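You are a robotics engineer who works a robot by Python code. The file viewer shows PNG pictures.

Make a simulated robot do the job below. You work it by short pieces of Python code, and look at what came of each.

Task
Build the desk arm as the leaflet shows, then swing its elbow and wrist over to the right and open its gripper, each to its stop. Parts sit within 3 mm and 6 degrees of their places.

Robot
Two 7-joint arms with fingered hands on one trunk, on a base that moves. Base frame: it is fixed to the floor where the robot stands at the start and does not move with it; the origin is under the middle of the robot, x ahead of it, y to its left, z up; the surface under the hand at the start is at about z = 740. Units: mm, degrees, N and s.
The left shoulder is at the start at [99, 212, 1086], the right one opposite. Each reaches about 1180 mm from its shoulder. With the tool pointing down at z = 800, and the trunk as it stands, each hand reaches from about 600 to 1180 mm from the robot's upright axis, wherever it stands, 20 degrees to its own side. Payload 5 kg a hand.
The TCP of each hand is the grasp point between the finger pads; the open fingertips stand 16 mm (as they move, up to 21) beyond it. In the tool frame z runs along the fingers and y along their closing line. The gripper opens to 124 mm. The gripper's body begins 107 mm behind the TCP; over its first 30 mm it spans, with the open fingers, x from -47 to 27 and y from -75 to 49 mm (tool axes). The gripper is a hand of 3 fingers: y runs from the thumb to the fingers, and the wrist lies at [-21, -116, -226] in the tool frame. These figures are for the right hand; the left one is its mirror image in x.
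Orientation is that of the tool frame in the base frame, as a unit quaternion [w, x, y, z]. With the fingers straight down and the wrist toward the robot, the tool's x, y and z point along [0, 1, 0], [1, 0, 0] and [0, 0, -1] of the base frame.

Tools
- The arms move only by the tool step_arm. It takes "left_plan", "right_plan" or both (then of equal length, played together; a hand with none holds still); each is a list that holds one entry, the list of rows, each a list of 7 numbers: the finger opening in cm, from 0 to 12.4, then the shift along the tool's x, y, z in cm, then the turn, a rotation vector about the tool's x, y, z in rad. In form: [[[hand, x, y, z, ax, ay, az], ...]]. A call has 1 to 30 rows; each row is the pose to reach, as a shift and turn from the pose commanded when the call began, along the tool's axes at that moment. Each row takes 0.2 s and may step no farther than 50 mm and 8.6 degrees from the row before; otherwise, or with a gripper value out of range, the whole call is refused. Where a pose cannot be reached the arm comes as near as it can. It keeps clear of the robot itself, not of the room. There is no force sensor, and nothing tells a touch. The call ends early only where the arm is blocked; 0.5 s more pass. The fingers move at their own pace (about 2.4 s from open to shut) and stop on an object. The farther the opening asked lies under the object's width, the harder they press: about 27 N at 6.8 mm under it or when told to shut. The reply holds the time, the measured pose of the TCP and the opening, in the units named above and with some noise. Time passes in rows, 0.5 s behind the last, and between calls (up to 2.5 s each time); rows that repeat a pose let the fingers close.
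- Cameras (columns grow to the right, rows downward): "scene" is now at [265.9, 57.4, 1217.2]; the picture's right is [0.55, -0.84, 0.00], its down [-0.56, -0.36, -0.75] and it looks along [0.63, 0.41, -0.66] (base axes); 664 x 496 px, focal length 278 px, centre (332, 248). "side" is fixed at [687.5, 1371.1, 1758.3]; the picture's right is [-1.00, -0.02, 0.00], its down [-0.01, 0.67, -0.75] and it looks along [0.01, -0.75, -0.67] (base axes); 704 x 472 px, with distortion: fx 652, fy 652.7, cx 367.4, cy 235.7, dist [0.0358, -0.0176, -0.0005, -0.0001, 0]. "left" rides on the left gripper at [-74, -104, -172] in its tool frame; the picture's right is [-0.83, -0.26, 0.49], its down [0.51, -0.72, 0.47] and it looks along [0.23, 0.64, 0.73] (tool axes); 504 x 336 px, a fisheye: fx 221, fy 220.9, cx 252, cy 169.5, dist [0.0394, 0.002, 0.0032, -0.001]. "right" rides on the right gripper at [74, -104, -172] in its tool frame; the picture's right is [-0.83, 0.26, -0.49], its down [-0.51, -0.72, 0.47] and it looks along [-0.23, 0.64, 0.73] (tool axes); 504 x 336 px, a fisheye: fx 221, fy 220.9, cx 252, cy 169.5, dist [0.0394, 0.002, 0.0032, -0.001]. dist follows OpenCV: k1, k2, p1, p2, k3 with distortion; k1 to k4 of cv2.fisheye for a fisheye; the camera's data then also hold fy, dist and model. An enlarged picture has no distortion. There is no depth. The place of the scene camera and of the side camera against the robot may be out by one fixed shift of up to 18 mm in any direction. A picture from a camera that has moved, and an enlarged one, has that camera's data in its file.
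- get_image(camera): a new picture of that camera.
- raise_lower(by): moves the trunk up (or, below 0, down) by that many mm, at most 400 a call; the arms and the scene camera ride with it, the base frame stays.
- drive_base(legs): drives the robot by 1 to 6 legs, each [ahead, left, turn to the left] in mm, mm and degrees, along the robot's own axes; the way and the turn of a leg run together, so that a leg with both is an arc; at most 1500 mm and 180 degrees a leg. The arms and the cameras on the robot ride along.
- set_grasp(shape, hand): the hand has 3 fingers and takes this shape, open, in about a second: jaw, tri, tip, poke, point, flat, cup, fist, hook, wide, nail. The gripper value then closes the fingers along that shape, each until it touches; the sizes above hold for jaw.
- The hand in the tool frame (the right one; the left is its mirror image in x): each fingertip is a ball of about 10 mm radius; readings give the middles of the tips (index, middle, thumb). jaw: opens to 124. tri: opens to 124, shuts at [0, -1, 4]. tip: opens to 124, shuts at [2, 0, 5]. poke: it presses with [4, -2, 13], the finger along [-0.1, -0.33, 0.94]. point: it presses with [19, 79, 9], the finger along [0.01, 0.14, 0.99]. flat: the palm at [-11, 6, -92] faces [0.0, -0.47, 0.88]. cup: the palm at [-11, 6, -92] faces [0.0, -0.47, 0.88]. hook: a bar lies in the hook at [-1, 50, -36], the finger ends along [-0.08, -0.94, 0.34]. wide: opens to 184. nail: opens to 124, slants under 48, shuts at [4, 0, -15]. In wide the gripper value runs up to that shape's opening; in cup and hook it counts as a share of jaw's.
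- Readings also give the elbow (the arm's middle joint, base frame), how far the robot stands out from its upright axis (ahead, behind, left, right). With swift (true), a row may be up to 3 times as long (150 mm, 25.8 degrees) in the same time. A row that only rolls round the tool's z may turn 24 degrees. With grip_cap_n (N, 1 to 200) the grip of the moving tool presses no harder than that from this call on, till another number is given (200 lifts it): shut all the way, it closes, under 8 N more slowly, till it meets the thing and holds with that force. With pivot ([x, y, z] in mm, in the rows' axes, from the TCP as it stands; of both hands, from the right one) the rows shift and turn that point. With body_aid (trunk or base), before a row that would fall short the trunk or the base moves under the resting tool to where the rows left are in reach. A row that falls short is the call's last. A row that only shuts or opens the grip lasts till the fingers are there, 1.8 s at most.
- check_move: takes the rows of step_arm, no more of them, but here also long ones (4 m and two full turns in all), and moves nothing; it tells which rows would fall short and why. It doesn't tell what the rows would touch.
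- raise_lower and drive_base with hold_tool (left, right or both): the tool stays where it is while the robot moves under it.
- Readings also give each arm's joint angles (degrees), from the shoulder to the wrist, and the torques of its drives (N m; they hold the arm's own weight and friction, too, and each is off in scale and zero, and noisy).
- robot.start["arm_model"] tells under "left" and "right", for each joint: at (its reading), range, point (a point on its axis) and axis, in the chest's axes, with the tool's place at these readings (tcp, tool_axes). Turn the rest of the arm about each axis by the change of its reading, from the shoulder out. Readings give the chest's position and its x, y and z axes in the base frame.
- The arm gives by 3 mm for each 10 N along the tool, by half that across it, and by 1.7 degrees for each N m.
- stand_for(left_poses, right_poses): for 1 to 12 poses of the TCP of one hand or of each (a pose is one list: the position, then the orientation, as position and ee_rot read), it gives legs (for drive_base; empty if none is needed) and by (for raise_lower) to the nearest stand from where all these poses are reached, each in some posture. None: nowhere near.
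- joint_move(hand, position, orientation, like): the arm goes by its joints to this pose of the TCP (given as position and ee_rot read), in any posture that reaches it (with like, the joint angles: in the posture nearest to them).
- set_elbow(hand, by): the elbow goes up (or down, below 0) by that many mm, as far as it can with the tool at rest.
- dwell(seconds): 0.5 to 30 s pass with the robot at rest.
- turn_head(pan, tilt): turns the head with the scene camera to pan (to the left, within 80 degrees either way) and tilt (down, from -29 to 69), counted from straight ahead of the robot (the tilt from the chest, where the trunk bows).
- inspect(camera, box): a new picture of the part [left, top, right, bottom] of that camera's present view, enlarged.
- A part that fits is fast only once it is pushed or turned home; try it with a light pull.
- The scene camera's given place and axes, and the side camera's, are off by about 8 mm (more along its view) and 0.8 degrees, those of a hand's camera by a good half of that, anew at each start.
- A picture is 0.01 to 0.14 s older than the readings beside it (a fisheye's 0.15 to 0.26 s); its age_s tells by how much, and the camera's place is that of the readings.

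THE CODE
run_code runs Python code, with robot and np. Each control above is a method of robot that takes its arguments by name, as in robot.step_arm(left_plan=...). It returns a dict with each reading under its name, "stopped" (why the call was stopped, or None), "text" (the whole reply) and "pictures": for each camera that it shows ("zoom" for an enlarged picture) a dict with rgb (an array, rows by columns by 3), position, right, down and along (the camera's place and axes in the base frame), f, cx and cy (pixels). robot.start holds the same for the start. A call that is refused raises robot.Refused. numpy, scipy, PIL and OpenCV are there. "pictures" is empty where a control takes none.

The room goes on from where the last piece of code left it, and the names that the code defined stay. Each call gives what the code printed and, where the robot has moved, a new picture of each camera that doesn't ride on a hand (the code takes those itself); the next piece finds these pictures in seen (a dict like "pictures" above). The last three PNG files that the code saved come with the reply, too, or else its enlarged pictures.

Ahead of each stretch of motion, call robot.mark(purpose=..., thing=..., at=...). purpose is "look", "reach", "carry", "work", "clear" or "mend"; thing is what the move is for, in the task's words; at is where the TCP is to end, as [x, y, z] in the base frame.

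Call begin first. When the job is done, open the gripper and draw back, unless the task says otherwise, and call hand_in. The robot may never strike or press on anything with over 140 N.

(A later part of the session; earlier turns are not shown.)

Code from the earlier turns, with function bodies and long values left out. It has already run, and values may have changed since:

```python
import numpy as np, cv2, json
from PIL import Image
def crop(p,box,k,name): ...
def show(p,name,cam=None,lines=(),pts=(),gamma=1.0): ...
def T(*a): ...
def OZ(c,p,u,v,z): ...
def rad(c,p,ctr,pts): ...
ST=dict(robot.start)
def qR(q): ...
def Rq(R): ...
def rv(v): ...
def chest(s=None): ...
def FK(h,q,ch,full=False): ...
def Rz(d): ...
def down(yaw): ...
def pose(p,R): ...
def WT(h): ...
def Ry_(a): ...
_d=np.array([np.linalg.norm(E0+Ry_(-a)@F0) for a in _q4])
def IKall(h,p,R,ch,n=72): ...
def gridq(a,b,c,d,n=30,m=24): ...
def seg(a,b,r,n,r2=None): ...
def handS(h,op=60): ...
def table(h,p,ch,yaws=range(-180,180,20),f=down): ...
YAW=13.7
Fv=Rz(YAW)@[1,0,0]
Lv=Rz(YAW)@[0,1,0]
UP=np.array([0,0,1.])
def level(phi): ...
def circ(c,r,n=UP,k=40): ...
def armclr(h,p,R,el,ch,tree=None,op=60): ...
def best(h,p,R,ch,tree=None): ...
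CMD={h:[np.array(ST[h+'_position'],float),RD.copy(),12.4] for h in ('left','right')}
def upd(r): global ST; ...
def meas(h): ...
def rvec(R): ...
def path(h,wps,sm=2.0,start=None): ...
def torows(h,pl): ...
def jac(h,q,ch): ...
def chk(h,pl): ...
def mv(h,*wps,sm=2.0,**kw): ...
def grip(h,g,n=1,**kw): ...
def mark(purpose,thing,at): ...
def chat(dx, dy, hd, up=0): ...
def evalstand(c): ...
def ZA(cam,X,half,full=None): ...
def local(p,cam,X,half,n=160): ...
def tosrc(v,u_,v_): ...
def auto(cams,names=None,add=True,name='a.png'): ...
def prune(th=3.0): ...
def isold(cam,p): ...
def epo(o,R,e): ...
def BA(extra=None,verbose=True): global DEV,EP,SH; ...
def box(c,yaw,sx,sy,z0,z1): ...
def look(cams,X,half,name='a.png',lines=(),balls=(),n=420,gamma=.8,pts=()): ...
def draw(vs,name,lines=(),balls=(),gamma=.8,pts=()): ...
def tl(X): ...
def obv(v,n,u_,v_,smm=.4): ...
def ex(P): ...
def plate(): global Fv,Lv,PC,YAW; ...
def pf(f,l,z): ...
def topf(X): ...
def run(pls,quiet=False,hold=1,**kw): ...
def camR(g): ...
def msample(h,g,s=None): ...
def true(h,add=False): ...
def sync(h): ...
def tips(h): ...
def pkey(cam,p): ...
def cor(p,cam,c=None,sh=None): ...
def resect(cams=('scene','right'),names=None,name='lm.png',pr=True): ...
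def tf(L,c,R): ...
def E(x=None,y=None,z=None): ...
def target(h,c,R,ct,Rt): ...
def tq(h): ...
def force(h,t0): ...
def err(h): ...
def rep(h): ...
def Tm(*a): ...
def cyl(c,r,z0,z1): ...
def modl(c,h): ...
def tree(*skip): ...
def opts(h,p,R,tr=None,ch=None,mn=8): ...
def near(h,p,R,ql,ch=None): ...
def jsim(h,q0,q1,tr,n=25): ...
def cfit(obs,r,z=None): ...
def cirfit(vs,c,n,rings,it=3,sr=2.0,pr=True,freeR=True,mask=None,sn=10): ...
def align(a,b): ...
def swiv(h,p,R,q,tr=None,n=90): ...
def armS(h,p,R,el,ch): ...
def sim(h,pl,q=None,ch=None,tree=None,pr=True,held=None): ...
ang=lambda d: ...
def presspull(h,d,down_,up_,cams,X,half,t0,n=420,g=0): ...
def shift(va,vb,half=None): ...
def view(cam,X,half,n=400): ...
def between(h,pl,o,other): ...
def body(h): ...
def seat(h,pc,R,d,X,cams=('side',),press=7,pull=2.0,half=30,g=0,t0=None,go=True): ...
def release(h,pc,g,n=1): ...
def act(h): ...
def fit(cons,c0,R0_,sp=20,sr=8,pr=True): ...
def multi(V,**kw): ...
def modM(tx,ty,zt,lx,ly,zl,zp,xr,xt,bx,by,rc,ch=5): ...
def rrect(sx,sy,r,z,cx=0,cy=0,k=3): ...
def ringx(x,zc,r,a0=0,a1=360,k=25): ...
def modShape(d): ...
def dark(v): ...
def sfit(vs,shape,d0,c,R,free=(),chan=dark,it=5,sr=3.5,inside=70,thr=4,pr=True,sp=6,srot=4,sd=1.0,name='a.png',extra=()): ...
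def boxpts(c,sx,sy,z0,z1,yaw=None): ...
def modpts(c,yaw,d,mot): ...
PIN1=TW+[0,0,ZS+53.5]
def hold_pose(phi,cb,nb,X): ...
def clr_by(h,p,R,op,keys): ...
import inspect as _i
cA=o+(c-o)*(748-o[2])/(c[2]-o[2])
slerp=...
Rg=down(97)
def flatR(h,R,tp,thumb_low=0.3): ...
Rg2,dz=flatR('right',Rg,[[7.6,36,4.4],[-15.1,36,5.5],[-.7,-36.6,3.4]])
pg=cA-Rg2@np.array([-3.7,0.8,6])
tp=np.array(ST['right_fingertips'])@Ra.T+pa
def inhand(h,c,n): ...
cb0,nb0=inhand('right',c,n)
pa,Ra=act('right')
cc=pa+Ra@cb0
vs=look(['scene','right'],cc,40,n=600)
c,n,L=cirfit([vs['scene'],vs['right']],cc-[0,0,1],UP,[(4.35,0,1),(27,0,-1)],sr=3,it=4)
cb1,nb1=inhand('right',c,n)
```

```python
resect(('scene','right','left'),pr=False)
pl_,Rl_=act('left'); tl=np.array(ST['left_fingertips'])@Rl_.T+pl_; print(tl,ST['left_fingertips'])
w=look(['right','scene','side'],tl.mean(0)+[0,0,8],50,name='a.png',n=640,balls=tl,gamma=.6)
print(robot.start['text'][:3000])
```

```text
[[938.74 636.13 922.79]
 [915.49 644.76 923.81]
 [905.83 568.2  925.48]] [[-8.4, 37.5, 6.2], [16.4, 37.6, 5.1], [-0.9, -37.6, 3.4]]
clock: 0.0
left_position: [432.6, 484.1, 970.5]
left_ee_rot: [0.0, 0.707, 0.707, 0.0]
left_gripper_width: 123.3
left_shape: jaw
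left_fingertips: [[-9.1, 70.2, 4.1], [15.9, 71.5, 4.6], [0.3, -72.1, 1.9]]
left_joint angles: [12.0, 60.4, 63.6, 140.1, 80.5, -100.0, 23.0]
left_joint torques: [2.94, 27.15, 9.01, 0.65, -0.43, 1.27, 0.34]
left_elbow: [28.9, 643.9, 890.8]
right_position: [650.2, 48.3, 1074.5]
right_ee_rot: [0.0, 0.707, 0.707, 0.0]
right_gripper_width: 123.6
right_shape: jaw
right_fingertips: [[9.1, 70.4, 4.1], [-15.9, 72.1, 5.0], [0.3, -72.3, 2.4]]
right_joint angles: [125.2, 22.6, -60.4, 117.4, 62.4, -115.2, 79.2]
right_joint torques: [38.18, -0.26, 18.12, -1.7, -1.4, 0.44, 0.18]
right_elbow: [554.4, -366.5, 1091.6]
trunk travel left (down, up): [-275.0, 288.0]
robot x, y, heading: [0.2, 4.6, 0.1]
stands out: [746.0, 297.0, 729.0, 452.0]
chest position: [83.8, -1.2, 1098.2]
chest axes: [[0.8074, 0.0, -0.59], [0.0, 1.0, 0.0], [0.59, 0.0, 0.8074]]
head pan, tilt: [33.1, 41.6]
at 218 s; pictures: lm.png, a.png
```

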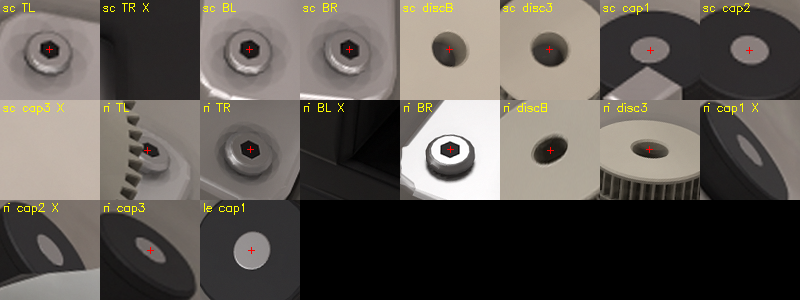

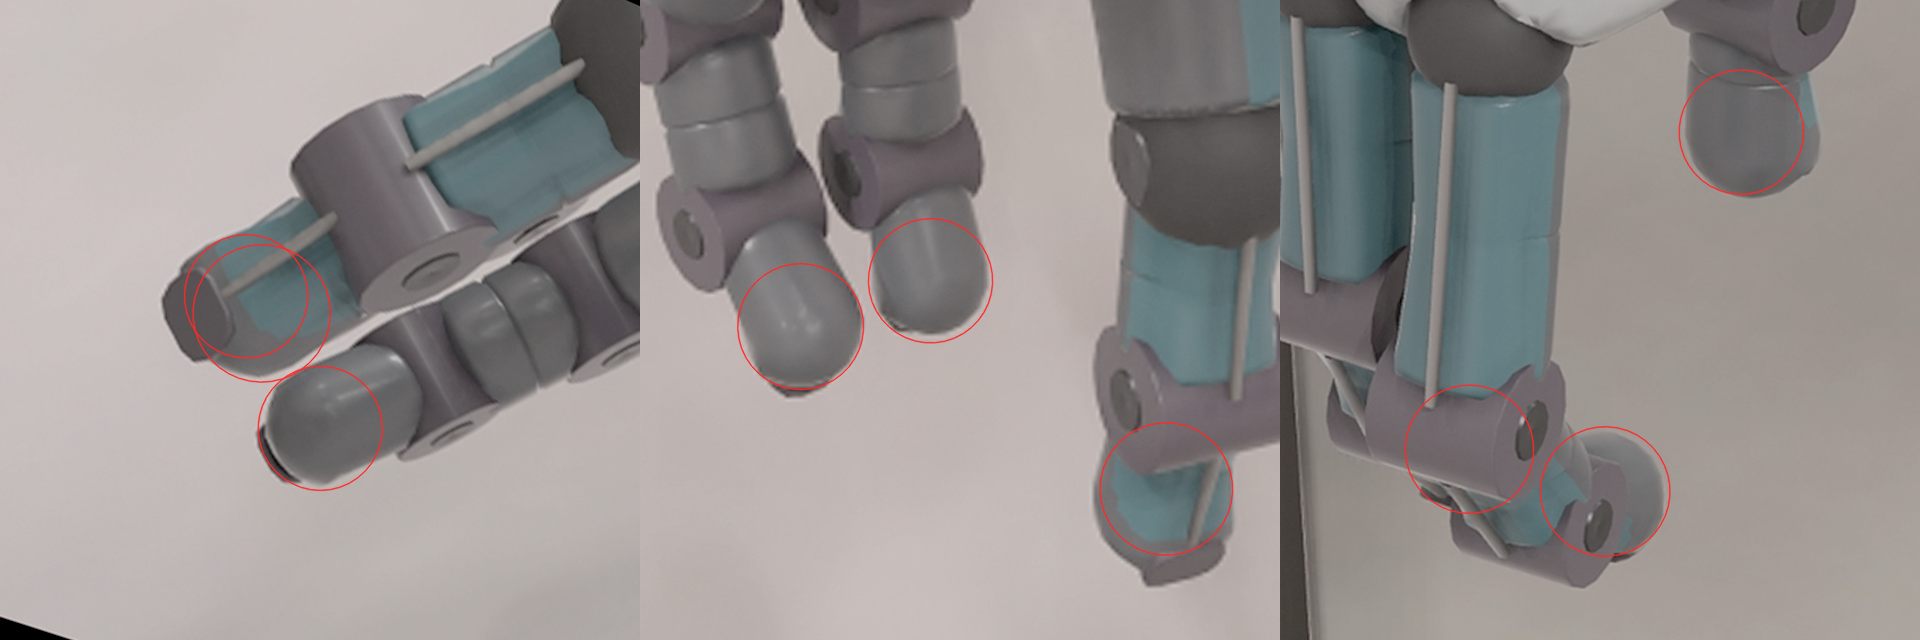

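```python
mark('mend','large pulley',[862,13,740])
Rg=down(97)
mv('right',(np.array([860,13,780.]),Rg,None,15),sm=1,hold=0,quiet=True)
r=robot.set_grasp(shape='nail',hand='right'); upd(r); CMD['right'][2]=12.4
print(ST['right_fingertips'],ST['right_gripper_width'])
mv('right',(np.array([860,13,768.]),Rg,6.0,3),sm=1,hold=2)
resect(('scene','right'),pr=False)
pa,Ra=act('right'); tp=np.array(ST['right_fingertips'])@Ra.T+pa; print(tp)
vs=look(['scene','right'],np.array([862,13,765]),65,n=800,balls=tp)
```

```text
[[1.2, 64.6, 4.4], [-12.3, -5.1, -54.9], [1.0, -67.4, 4.1]] 112.4
right t 221.3 cmd [860.  13. 768.] err(f,l,z) [ 0.71 -0.31  0.83] rot [ 0.2 -0.2  0. ] w 59.8 
  q [ 84.  31. -76.  70. 102. -63. -70.] el [ 534. -338. 1084.] tips [[0.6, 38.8, -5.0], [-13.2, -3.8, -57.2], [0.5, -41.4, -6.6]]
[[854.62  51.24 773.51]
 [873.49  10.53 825.63]
 [864.59 -28.34 774.92]]
at 221 s; pictures: scene, side, lm.png, a.png
```

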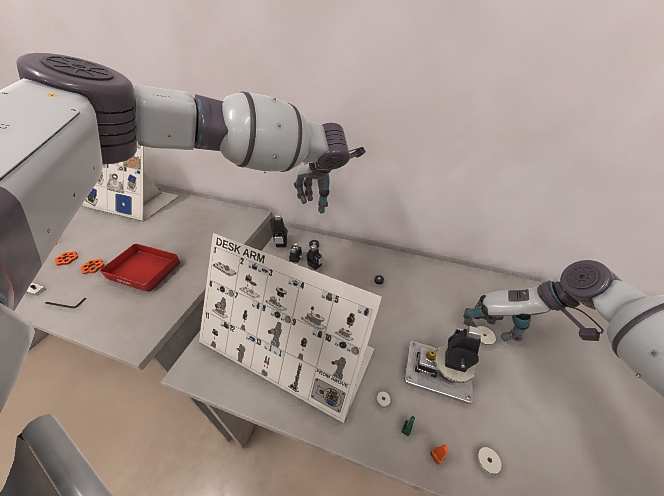

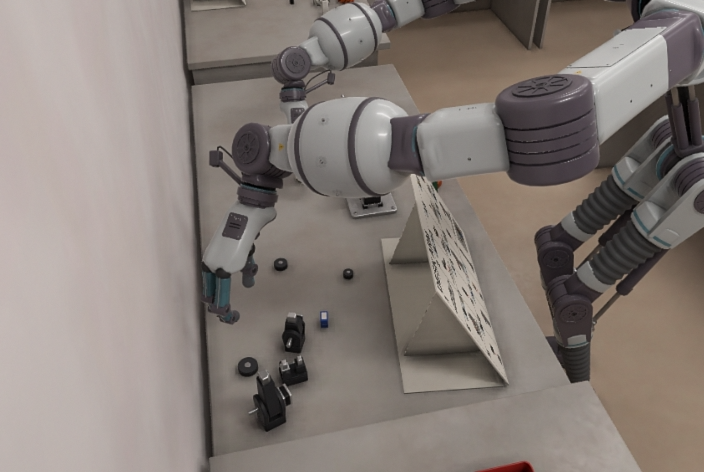

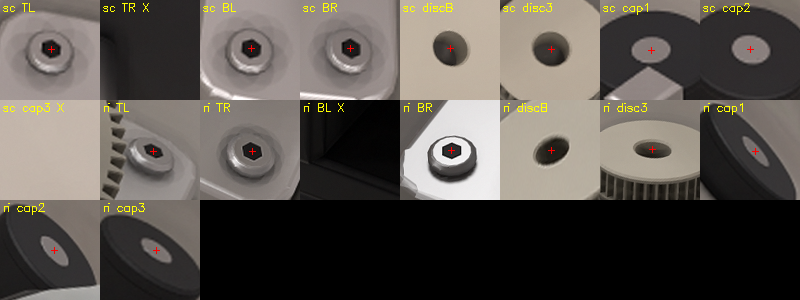

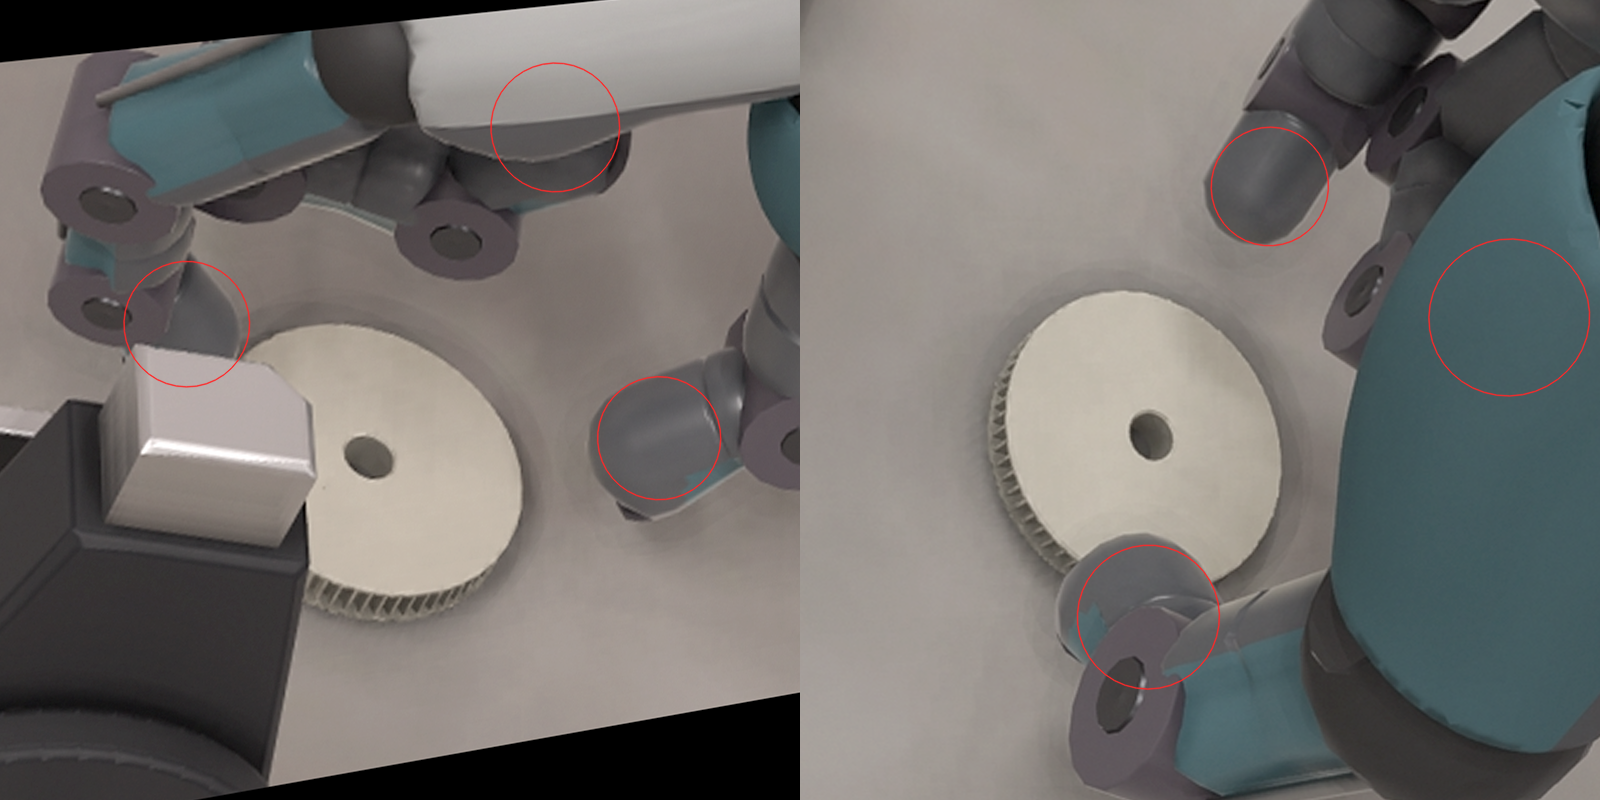

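```python
def strip(items,name,n=480,gamma=.6):
    ims=[]
    for cam,X,half in items:
        z=ZA(cam,X,half*1.15)
        if z is None: continue
        v=local(z,cam,X,half,n); draw([v],'t.png',[circ(X,10,X-v['position'])],(),gamma,[X]); ims.append(np.array(Image.open('t.png'))); VV[(cam,tuple(np.round(X)))]=v
    Image.fromarray(np.hstack(ims)).save(name)
VV={}
strip([('scene',tp[2],24),('right',tp[2],24),('side',tp[2],24),('left',tp[2],24)],'a.png')
strip([('scene',tp[0],24),('right',tp[0],24),('side',tp[0],24),('left',tp[0],24)],'b.png')
strip([('left',tl[2],24),('left',tl[0],24),('scene',tl[2],24),('right',tl[2],24)],'c.png')
```

```text
at 221 s; pictures: b.png, t.png, c.png
```

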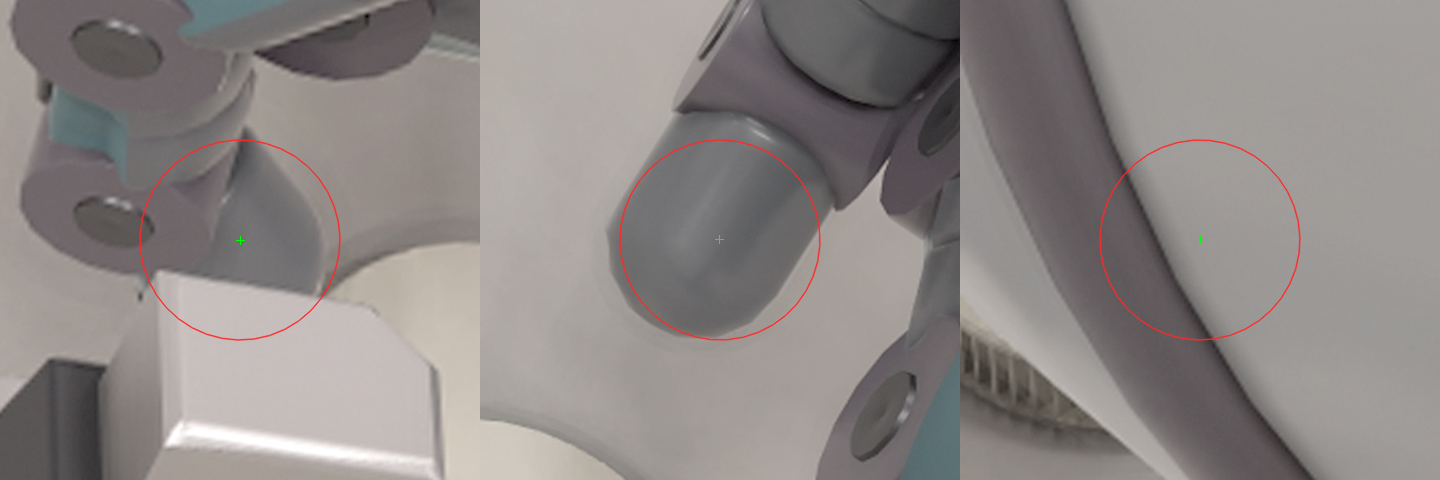

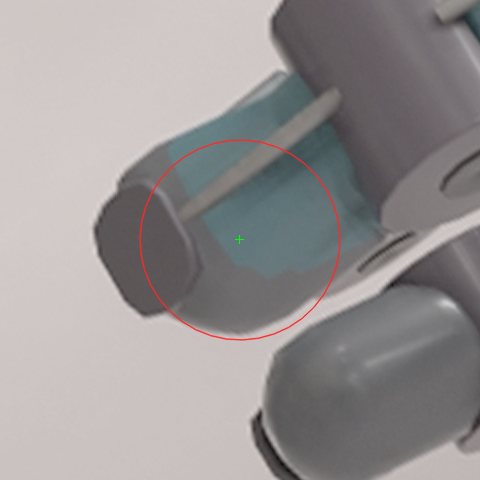

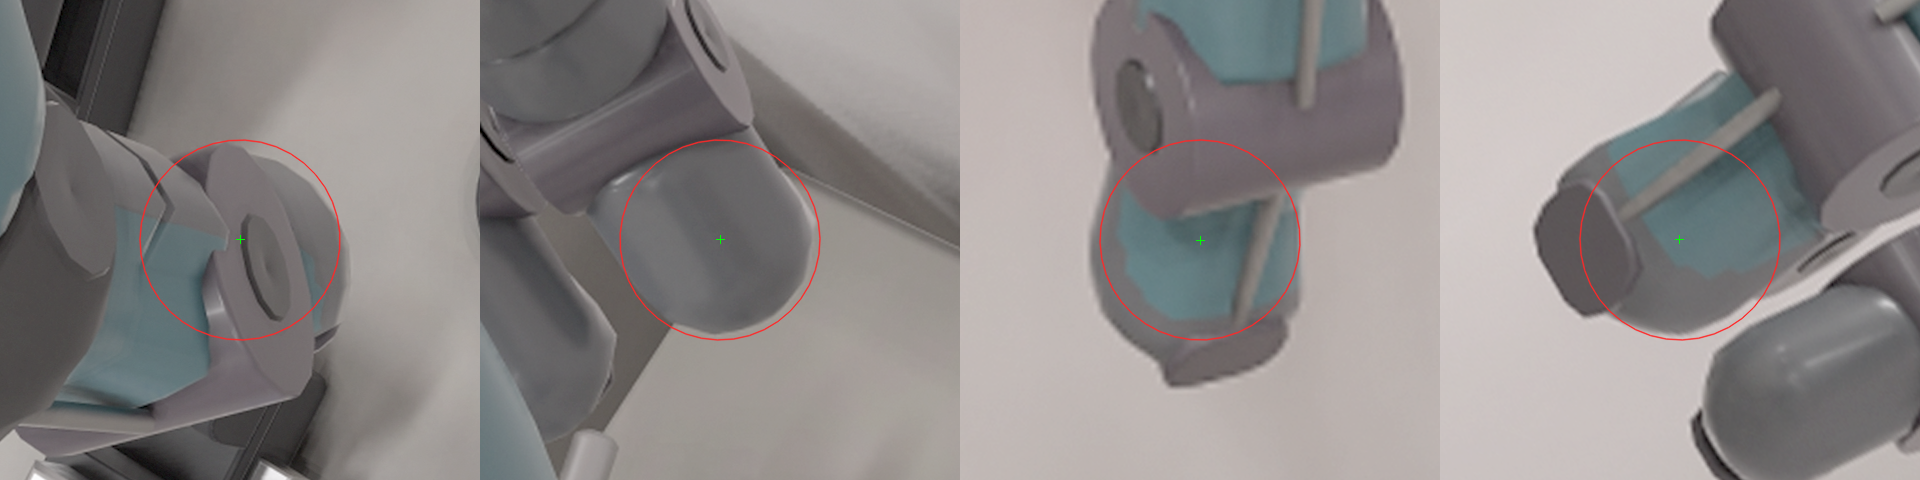

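```python
vs=look(['scene','right'],cA,40,n=500)
cA,n,L=cirfit([vs['scene'],vs['right']],[862.2,13.3,748],UP,[(4.35,0,1),(27,0,-1)],sn=.1,freeR=False)
Rn=down(97); Rn=Rn@rv(np.radians([-0.6,0,0]))
print('tilt check (index,thumb z):',(np.array([[0.6,38.8,-5.0],[0.5,-41.4,-6.6]])@Rn.T)[:,2])
pg=cA-Rn@np.array([1.0,-0.7,-5]); pg[2]=750
mv('right',(pg,Rn,5.4,8),sm=1,hold=1)
resect(('scene','right'),pr=False)
pa,Ra=act('right'); tp=np.array(ST['right_fingertips'])@Ra.T+pa; print(pa-pg,tp,tp-cA)
vs=look(['scene','right'],np.array([862,13,755]),52,n=800,balls=tp)
```

```text
circle [862.83  12.39 747.65] plate [ 136.98 -113.08  747.65] normal(f,l,z) [-0.001, -0.001, 1.0] r [ 4.3  27.01] inliers 210 / 214 sd [0.04 0.03 0.05 0.16 0.09]
tilt check (index,thumb z): [5.41 6.17]
right t 222.8 cmd [863.73  13.26 750.  ] err(f,l,z) [ 0.63 -0.28 -0.72] rot [-0.   0.2  0.1] w 54.0 
  q [ 82.  30. -76.  68. 103. -63. -73.] el [ 535. -332. 1077.] tips [[1.5, 35.1, -8.5], [-13.2, -3.8, -57.2], [1.5, -37.7, -11.7]]
[-0.44 -0.08  0.36] [[857.52  47.74 759.26]
 [877.17  10.43 807.46]
 [866.51 -24.54 761.64]] [[ -5.31  35.35  11.61]
 [ 14.34  -1.96  59.81]
 [  3.68 -36.93  13.99]]
at 223 s; pictures: scene, side, lm.png, a.png
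```

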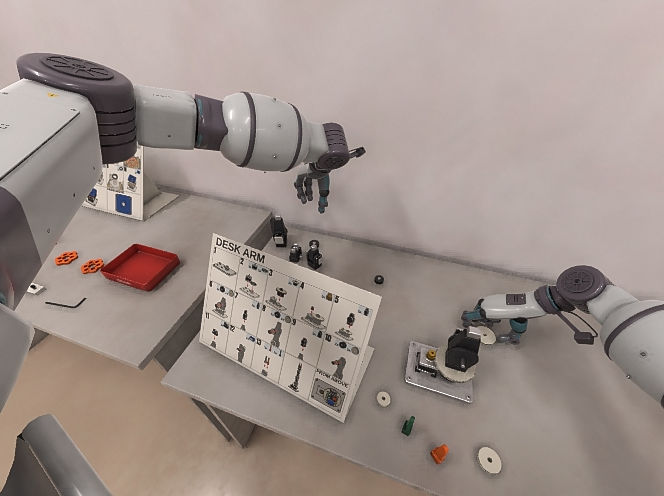

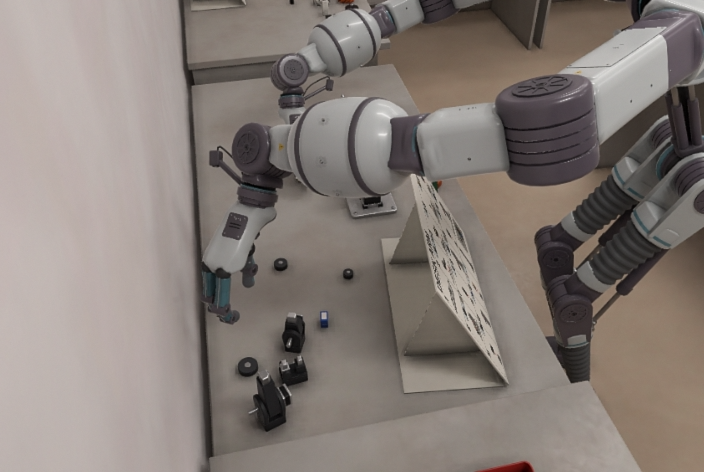

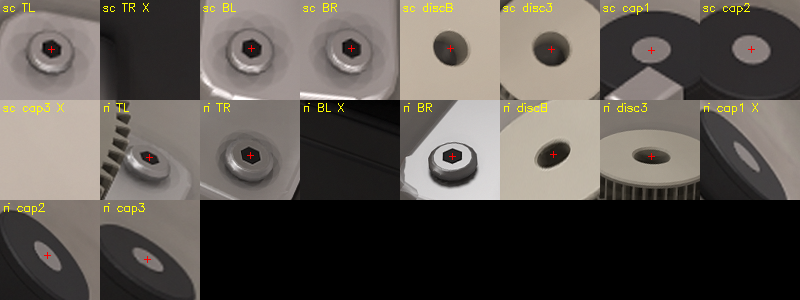

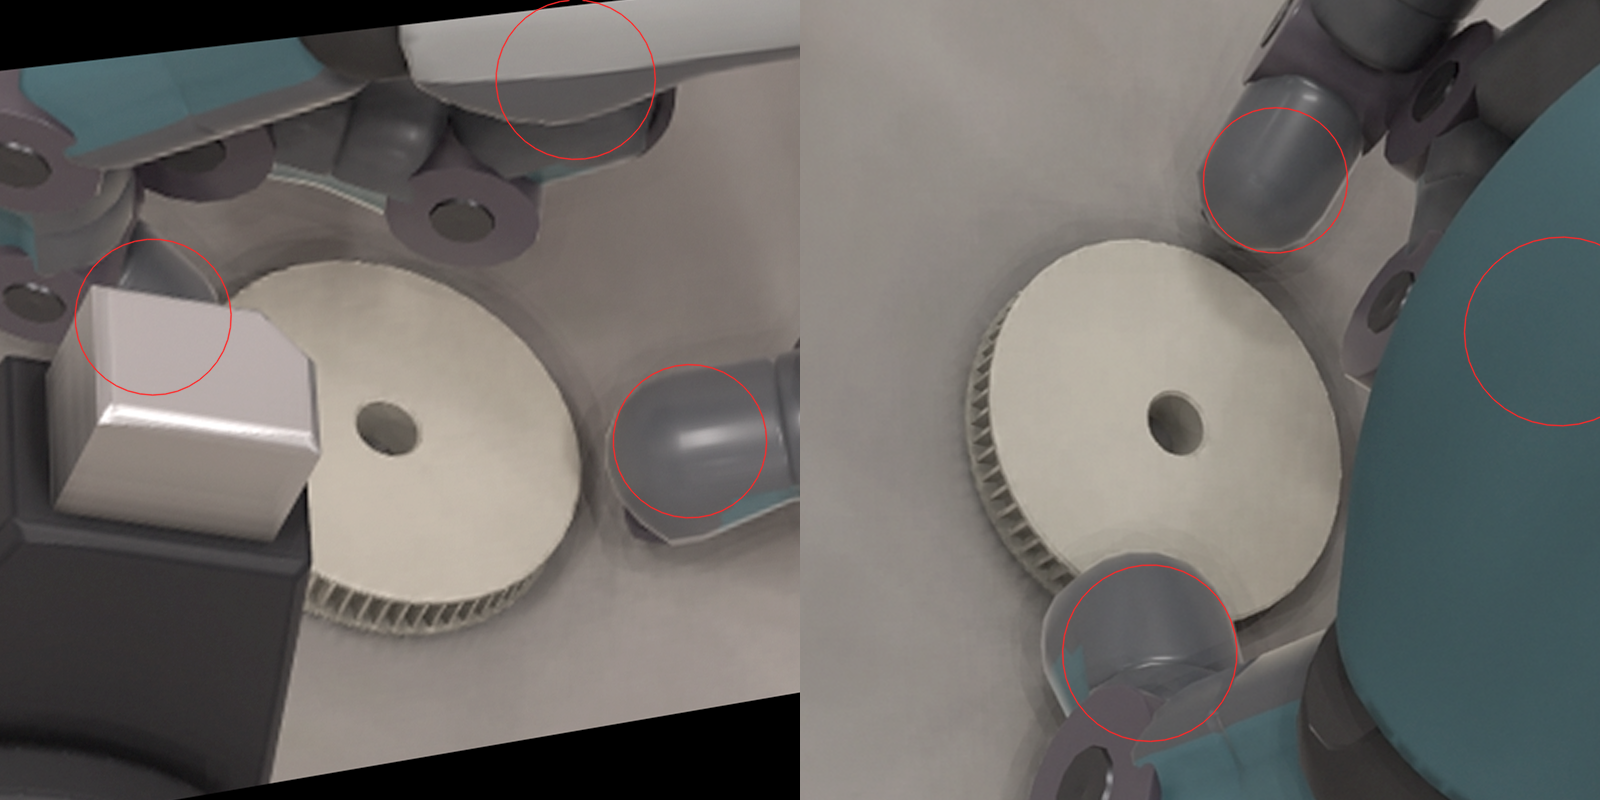

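```python
Rn=down(97)@rv(np.radians([-3.0,0,0]))
tb=np.array([[1.5,35.1,-8.5],[1.5,-37.7,-11.7]])
mid=tb[0]+(tb[1]-tb[0])*(36.3/(36.3+37.7))
pg=cA-Rn@mid+[0.4,0,0]; pg[2]=739.3
print(pg,(tb@Rn.T+pg))
mv('right',(pg,Rn,5.4,5),sm=1,hold=0,quiet=True)
run({'right':[(pg-[0,0,1.2],Rn,0),(pg-[0,0,2.4],Rn,0),(pg-[0,0,2.4],Rn,0)]},hold=1,grip_cap_n=5)
resect(('scene','right'),pr=False)
pa,Ra=act('right'); tp=np.array(ST['right_fingertips'])@Ra.T+pa
vs=look(['scene','right'],cA,48,n=800)
c,n,L=cirfit([vs['scene'],vs['right']],cA,UP,[(4.35,0,1),(27,0,-1)])
print(pa-CMD['right'][0],[ (np.linalg.norm((t-c)[:2]).round(1),(t[2]-c[2]).round(1)) for t in tp])
draw([vs['scene'],vs['right']],'a.png',L,tp)
```

```text
[864.58  13.7  739.3 ] [[858.87  47.87 749.63]
 [867.76 -24.45 749.01]]
right t 225.2 cmd [864.58  13.7  736.9 ] err(f,l,z) [0.78 0.84 1.48] rot [-0.3 -0.1  0.1] w 49.9 
  q [ 81.  30. -74.  66. 104. -63. -76.] el [ 531. -328. 1064.] tips [[2.4, 33.2, -13.3], [-12.3, -5.4, -63.9], [2.4, -33.9, -14.0]]
circle [862.47  12.94 747.73] plate [ 136.77 -112.46  747.73] normal(f,l,z) [-0.005, -0.004, 1.0] r [ 4.34 26.98] inliers 179 / 192 sd [0.05 0.04 0.06 0.25 0.23]
[ 0.59 -0.47  2.13] [(np.float64(32.5), np.float64(6.1)), (np.float64(17.1), np.float64(54.9)), (np.float64(34.6), np.float64(3.7))]
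at 225 s; pictures: scene, side, lm.png, a.png
```

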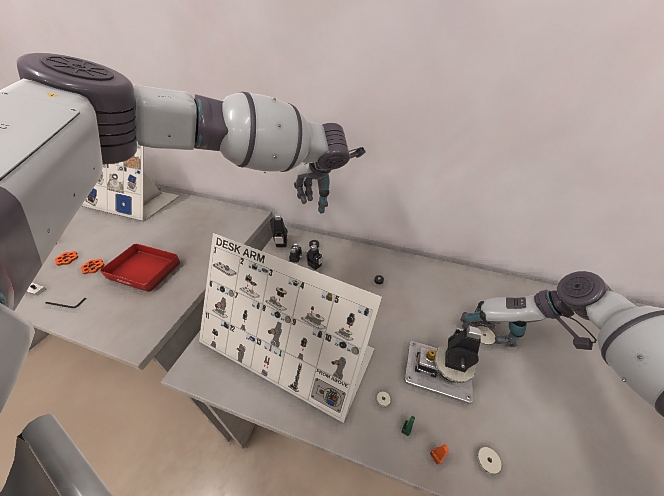

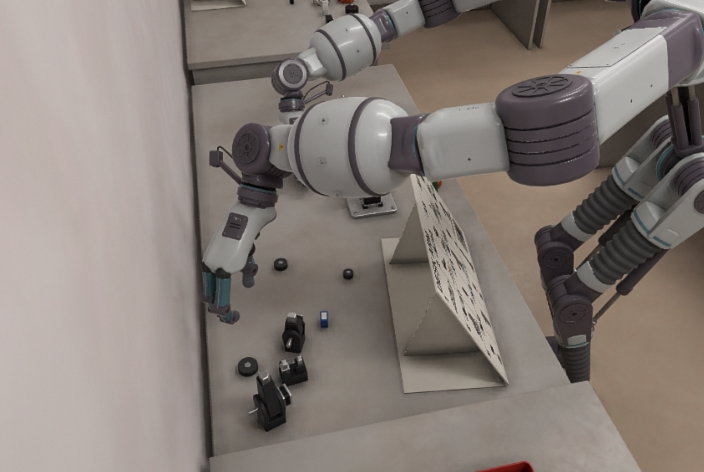

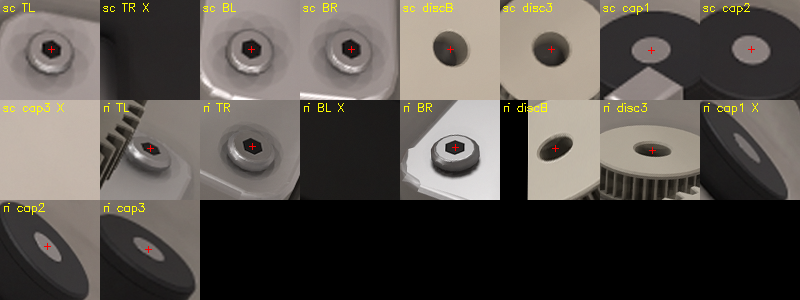

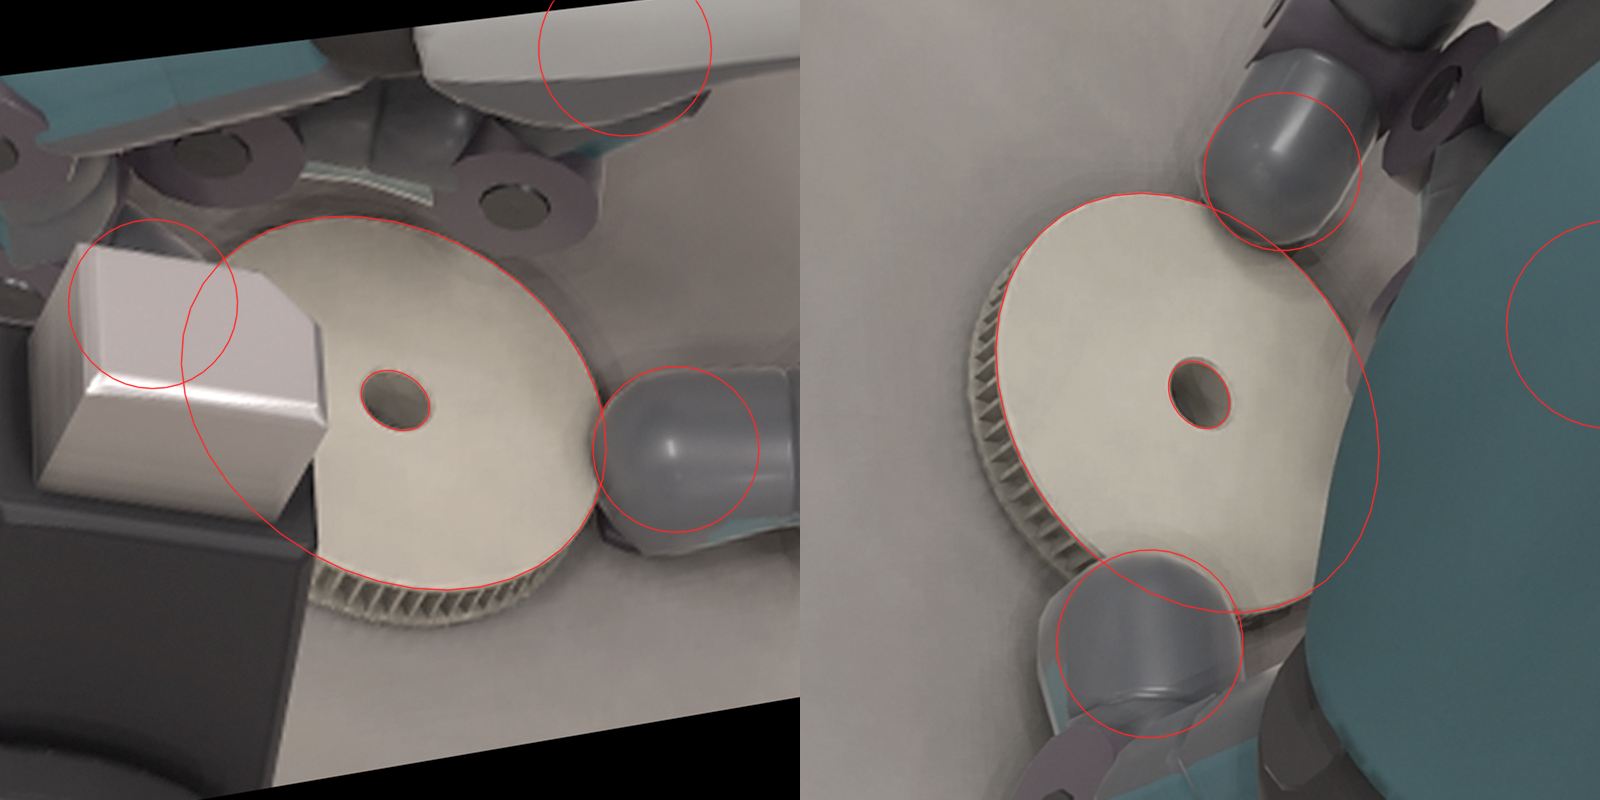

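```python
p_,R_,_=CMD['right']; tb=np.array(ST['right_fingertips']); piv=p_+R_@tb[2]
Rn=down(97)@rv(np.radians([0.0,0,0])); pg=piv-Rn@tb[2]; print(pg)
mv('right',(pg,Rn,0,5,1.5),sm=1,hold=1)
def gstate(h,c0,R,n0=UP,cams=('scene',),name='a.png',half=None,sr=2.5):
    cams=tuple(cams)+(h,); resect(cams,pr=False)
    pa,Ra=act(h); tp=np.array(ST[h+'_fingertips'])@Ra.T+pa
    vs=look(cams,c0,half or R+20,n=640); vl=[v for v in vs.values() if v]
    c,n,L=cirfit(vl,c0,n0,[(4.35,0,1),(R,0,-1)],sr=sr,it=4)
    print('hand err',pa-CMD[h][0],'tips (radial,height)',[(float(np.linalg.norm(np.cross(t-c,n)).round(1)),float(((t-c)@n).round(1))) for t in tp],'in hand',Ra.T@(c-pa),(Ra.T@n).round(3).tolist())
    draw(vl,name,L,tp); return c,n,Ra.T@(c-pa),Ra.T@n
c,n,cb,nb=gstate('right',cA,27)
```

```text
[864.66  13.02 735.11]
right t 226.4 cmd [864.66  13.02 735.11] err(f,l,z) [0.3  0.67 3.17] rot [ 0.1 -0.  -0.1] w 49.6 
  q [ 83.  29. -77.  66. 103. -62. -74.] el [ 535. -324. 1073.] tips [[2.9, 33.3, -14.4], [-13.1, -4.1, -68.2], [2.5, -34.6, -13.8]]
circle [862.25  12.98 747.84] plate [ 136.56 -112.37  747.84] normal(f,l,z) [-0.0, -0.002, 1.0] r [ 4.34 26.95] inliers 180 / 192 sd [0.06 0.04 0.08 0.33 0.26]
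hand err [0.52 0.62 2.82] tips (radial,height) [(33.5, 4.6), (16.8, 58.2), (34.4, 3.7)] in hand [ 3.03 -0.23 -9.9 ] [0.004, 0.004, -1.0]
at 226 s; pictures: scene, side, lm.png, a.png
```

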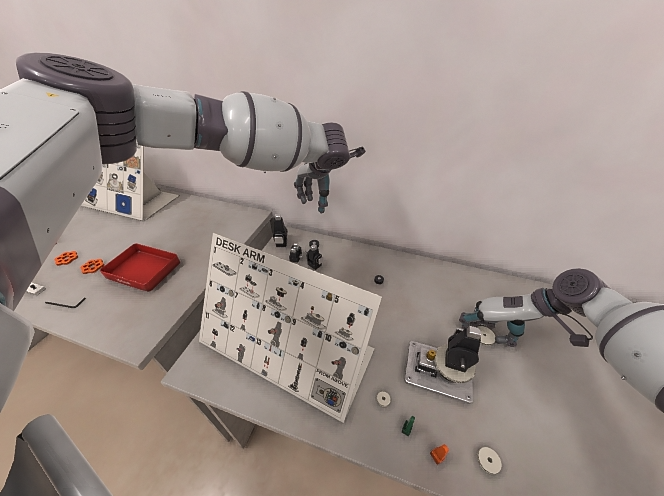

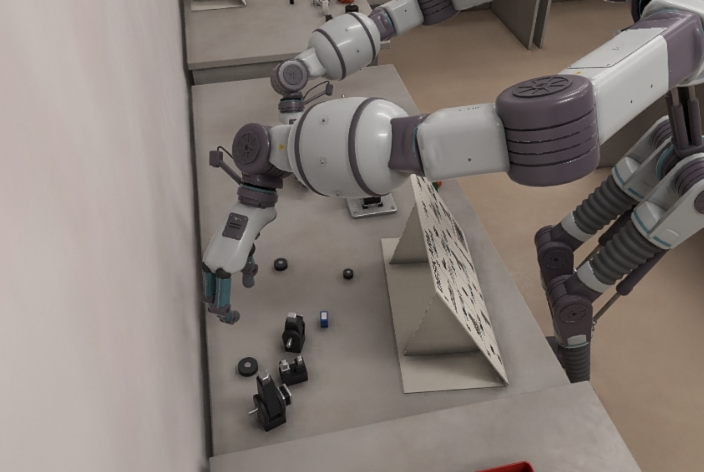

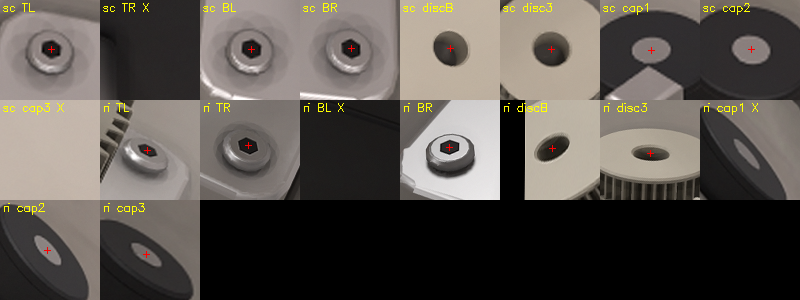

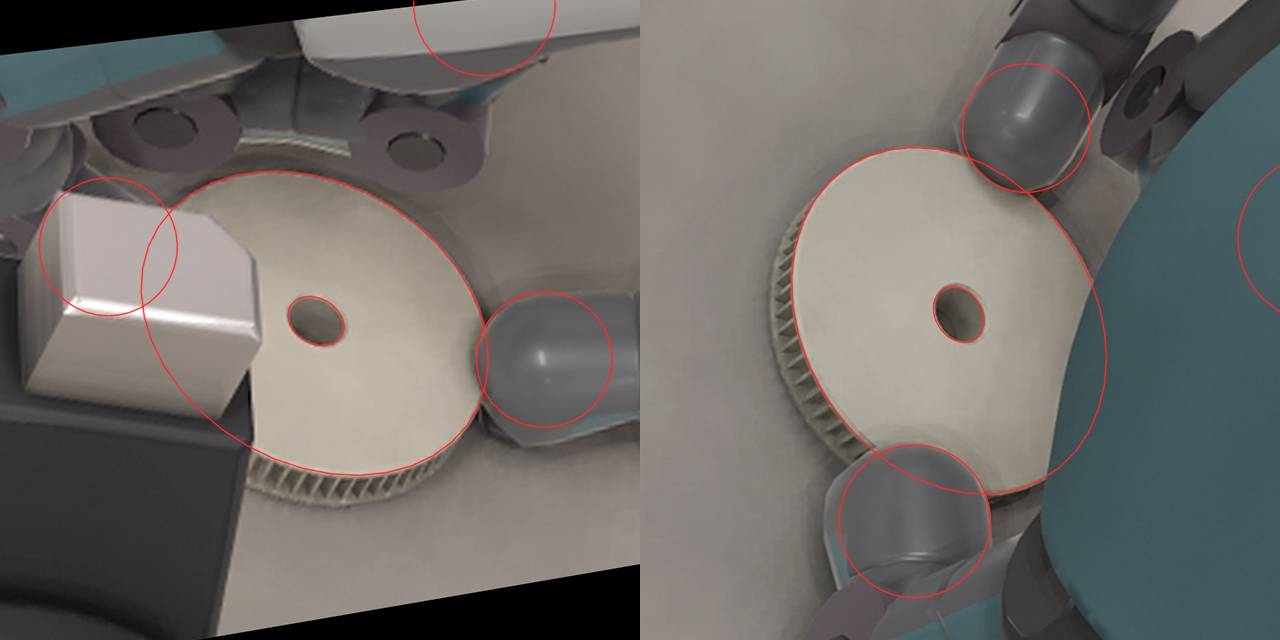

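```python
mark('carry','large pulley',PIN1-Fv*40)
mv('right',(pg+[0,0,4],None,0,2.5),(pg+[0,0,13],None,0,6),sm=1)
c,n,cb,nb=gstate('right',cA+[-.5,0,9],27,sr=3)
```

```text
right t 227.7 cmd [864.66  13.02 748.11] err(f,l,z) [ 0.23 -0.31  0.96] rot [-0.1 -0.   0.1] w 49.9 
  q [ 83.  30. -77.  68. 103. -63. -72.] el [ 537. -332. 1077.] tips [[2.9, 33.0, -12.9], [-12.9, -2.7, -69.4], [3.1, -33.3, -14.7]]
circle [861.22  14.07 756.03] plate [ 135.82 -111.06  756.03] normal(f,l,z) [-0.058, 0.133, 0.989] r [ 4.33 27.05] inliers 171 / 189 sd [0.06 0.04 0.07 0.3  0.22]
hand err [-0.2   0.12 -0.11] tips (radial,height) [(30.9, 8.7), (23.4, 59.1), (35.2, 2.3)] in hand [ 3.1   1.31 -8.04] [0.072, 0.123, -0.99]
at 228 s; pictures: scene, side, lm.png, a.png
```

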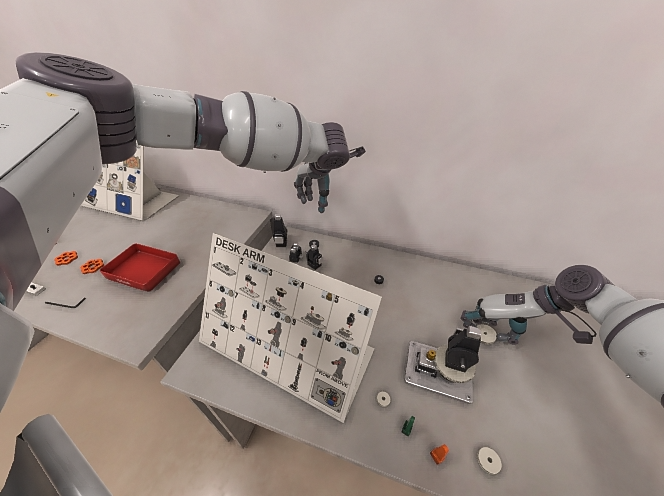

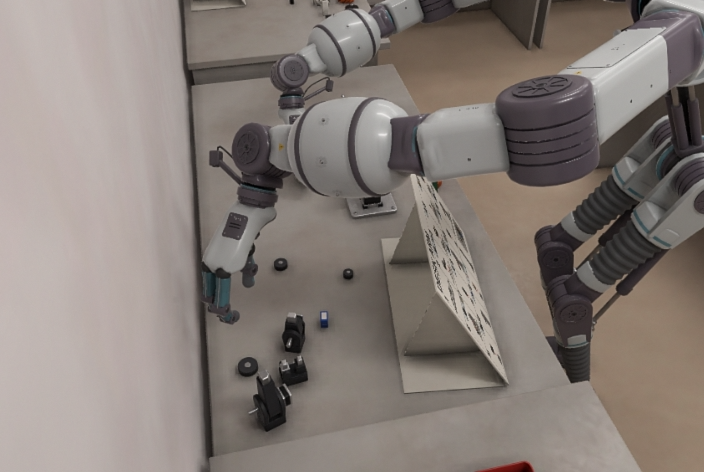

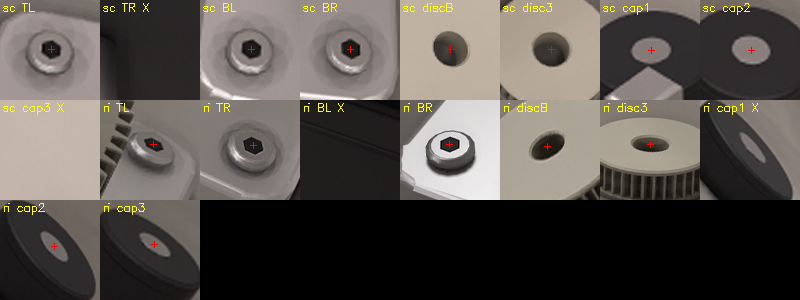

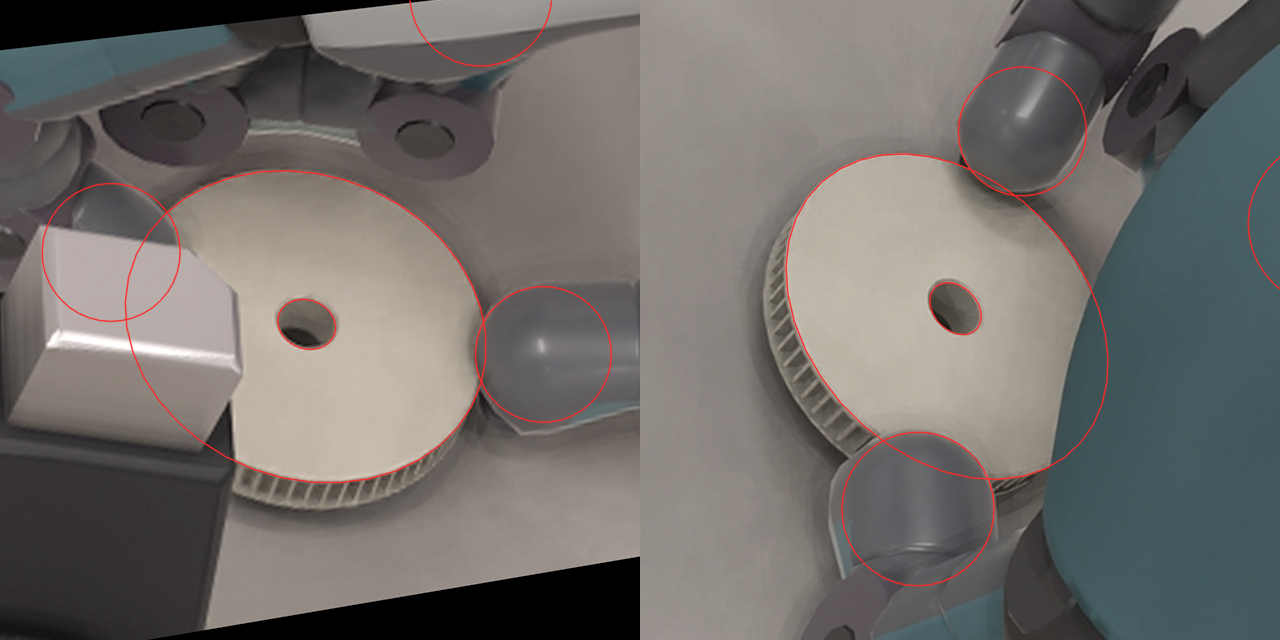

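```python
Xp=PIN1-Fv*(38.7+8+8)
for phi in (150,160,170,177,185,195):
    p_,R_=hold_pose(phi,cb,nb,PIN1-Fv*28)
    H=handS('right',50); Hw=H[:,:3]@R_.T+p_
    print(phi,p_,clr_by('right',p_,R_,50,['orange','green','table','leaf']),opts('right',p_,R_,tree('table')))
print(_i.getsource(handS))
```

```text
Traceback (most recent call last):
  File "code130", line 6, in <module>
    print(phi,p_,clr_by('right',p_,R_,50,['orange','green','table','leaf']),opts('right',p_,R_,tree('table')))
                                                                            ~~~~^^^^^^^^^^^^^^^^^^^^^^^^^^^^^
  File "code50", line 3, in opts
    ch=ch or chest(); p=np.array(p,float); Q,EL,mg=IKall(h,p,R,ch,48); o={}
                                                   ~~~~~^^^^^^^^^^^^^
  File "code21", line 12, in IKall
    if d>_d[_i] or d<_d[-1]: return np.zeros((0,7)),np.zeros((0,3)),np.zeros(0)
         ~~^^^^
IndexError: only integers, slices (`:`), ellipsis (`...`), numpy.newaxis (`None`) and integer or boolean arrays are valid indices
at 228 s; pictures: none, as the robot has not moved
```

```python
import inspect as INS
_i=int(np.argmax(_d)); print(_i,len(_d),_d[_i],_d[-1])
for phi in (150,160,170,177,185,195):
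    p_,R_=hold_pose(phi,cb,nb,PIN1-Fv*28)
    print(phi,p_,clr_by('right',p_,R_,50,['orange','green','table','leaf']),opts('right',p_,R_,tree('table')))
```

```text
36 601 922.8175187956288 309.70681310950414
150 [688.46  64.07 858.71] {'orange': (34, [-10, 15, -128]), 'green': (51, [11, 36, -96]), 'table': (73, [14, 53, -50]), 'leaf': (133, [-20, 57, -50])} [([100, 49, -125, 126, -37, -34, -4], 1190, 17, 145), ([11, -3, -3, 126, -133, 69, 20], 810, 17, 136)]
160 [688.57  63.67 858.85] {'orange': (35, [-10, 15, -128]), 'green': (52, [11, 36, -96]), 'table': (79, [74, -104, -172]), 'leaf': (132, [-20, 57, -50])} [([99, 50, -126, 124, -56, -33, 19], 1186, 19, 141), ([11, -1, -2, 124, -123, 66, 22], 809, 19, 136)]
170 [688.67  63.24 858.91] {'orange': (37, [-10, 15, -128]), 'green': (53, [11, 36, -96]), 'table': (55, [74, -104, -172]), 'leaf': (132, [-20, 57, -50])} [([89, 54, -116, 121, -72, -29, 36], 1145, 22, 137), ([10, 0, -1, 121, -113, 63, 23], 810, 22, 136)]
177 [688.74  62.95 858.91] {'orange': (37, [-10, 15, -128]), 'green': (54, [11, 36, -96]), 'table': (39, [74, -104, -172]), 'leaf': (134, [-20, 57, -50])} [([88, 53, -116, 120, -84, -32, 51], 1138, 24, 133), ([88, 53, -116, 120, 96, 32, -129], 1138, 24, 133)]
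185 [688.83  62.61 858.87] {'orange': (38, [-10, 15, -128]), 'green': (56, [11, 36, -96]), 'table': (22, [74, -104, -172]), 'leaf': (137, [-20, 57, -50])} [([86, 53, -116, 117, -94, -37, 64], 1128, 26, 129), ([86, 53, -116, 117, 86, 37, -116], 1128, 26, 129)]
195 [688.93  62.2  858.74] {'orange': (38, [-10, 15, -128]), 'green': (59, [11, 36, -96]), 'table': (2, [74, -104, -172]), 'leaf': (141, [14, 53, -50])} [([83, 52, -115, 114, -101, -45, 77], 1113, 29, 122), ([83, 52, -115, 114, 79, 45, -103], 1113, 29, 122)]
at 228 s; pictures: none, as the robot has not moved
```

```python
phi=172
pe,Re=hold_pose(phi,cb,nb,PIN1-Fv*57)
p_,R_,_=CMD['right']; tr=tree('table')
p1=np.array([775,-60,775.]); R1=slerp(R_,Re,.15)
pl1=path('right',[(p_+[-3,-4,14],None,0,10),(p1,R1,0,22)],sm=2.5)
pl2=path('right',[(np.array([690,-45,850.]),slerp(R_,Re,.7),0,22,6.5),(pe-Fv*10-Lv*25,Re,0,20,6.5),(pe,Re,0,10)],sm=2.5,start=[p1,R1,0])
o=sim('right',pl1+pl2,tree=tr,held=54); print([int(x[4]) for x in o])
print([int(min((handS('right',50)[:,:3]@R.T+p)[:,2]-handS('right',50)[:,3])-740) for p,R,g in pl1+pl2])
run({'right':pl1})
p_,R_,_=CMD['right']
c,n,cb2,nb2=gstate('right',p_+R_@cb,27,R_@nb,sr=3)
```

```text
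right 27 rows; end q [ 35.  53. -54. 124.  27.  -4. -81.] elbow [ 243. -486.  983.] maxerr 0.3 margin 19 hand 3 arm 145 dq 9
[77, 76, 69, 59, 46, 35, 29, 28, 30, 31, 30, 29, 28, 25, 20, 19, 24, 26, 21, 14, 11, 3, 7, 12, 15, 11, 10]
[-6, -1, 3, 7, 10, 12, 14, 15, 16, 17, 19, 24, 33, 42, 51, 60, 70, 79, 85, 88, 80, 65, 55, 51, 51, 51, 51]
right t 230.4 cmd [775. -60. 775.] err(f,l,z) [ 1.53 -0.13  0.27] rot [0.1 0.2 0.2] w 49.9 
  q [ 78.  49. -76.  95.  97. -51. -73.] el [ 441. -462. 1095.] tips [[2.9, 33.0, -12.9], [-12.9, -2.7, -69.4], [3.1, -33.3, -14.7]]
circle [770.19 -59.41 782.51] plate [  29.75 -160.41  782.51] normal(f,l,z) [-0.293, 0.136, 0.946] r [ 4.42 26.83] inliers 131 / 164 sd [0.07 0.04 0.08 0.52 0.35]
hand err [ 0.6  -0.12  1.19] tips (radial,height) [(30.4, 9.3), (25.0, 59.4), (35.6, 3.0)] in hand [ 3.7   1.67 -7.29] [0.088, 0.122, -0.989]
at 230 s; pictures: scene, side, lm.png, a.png
```

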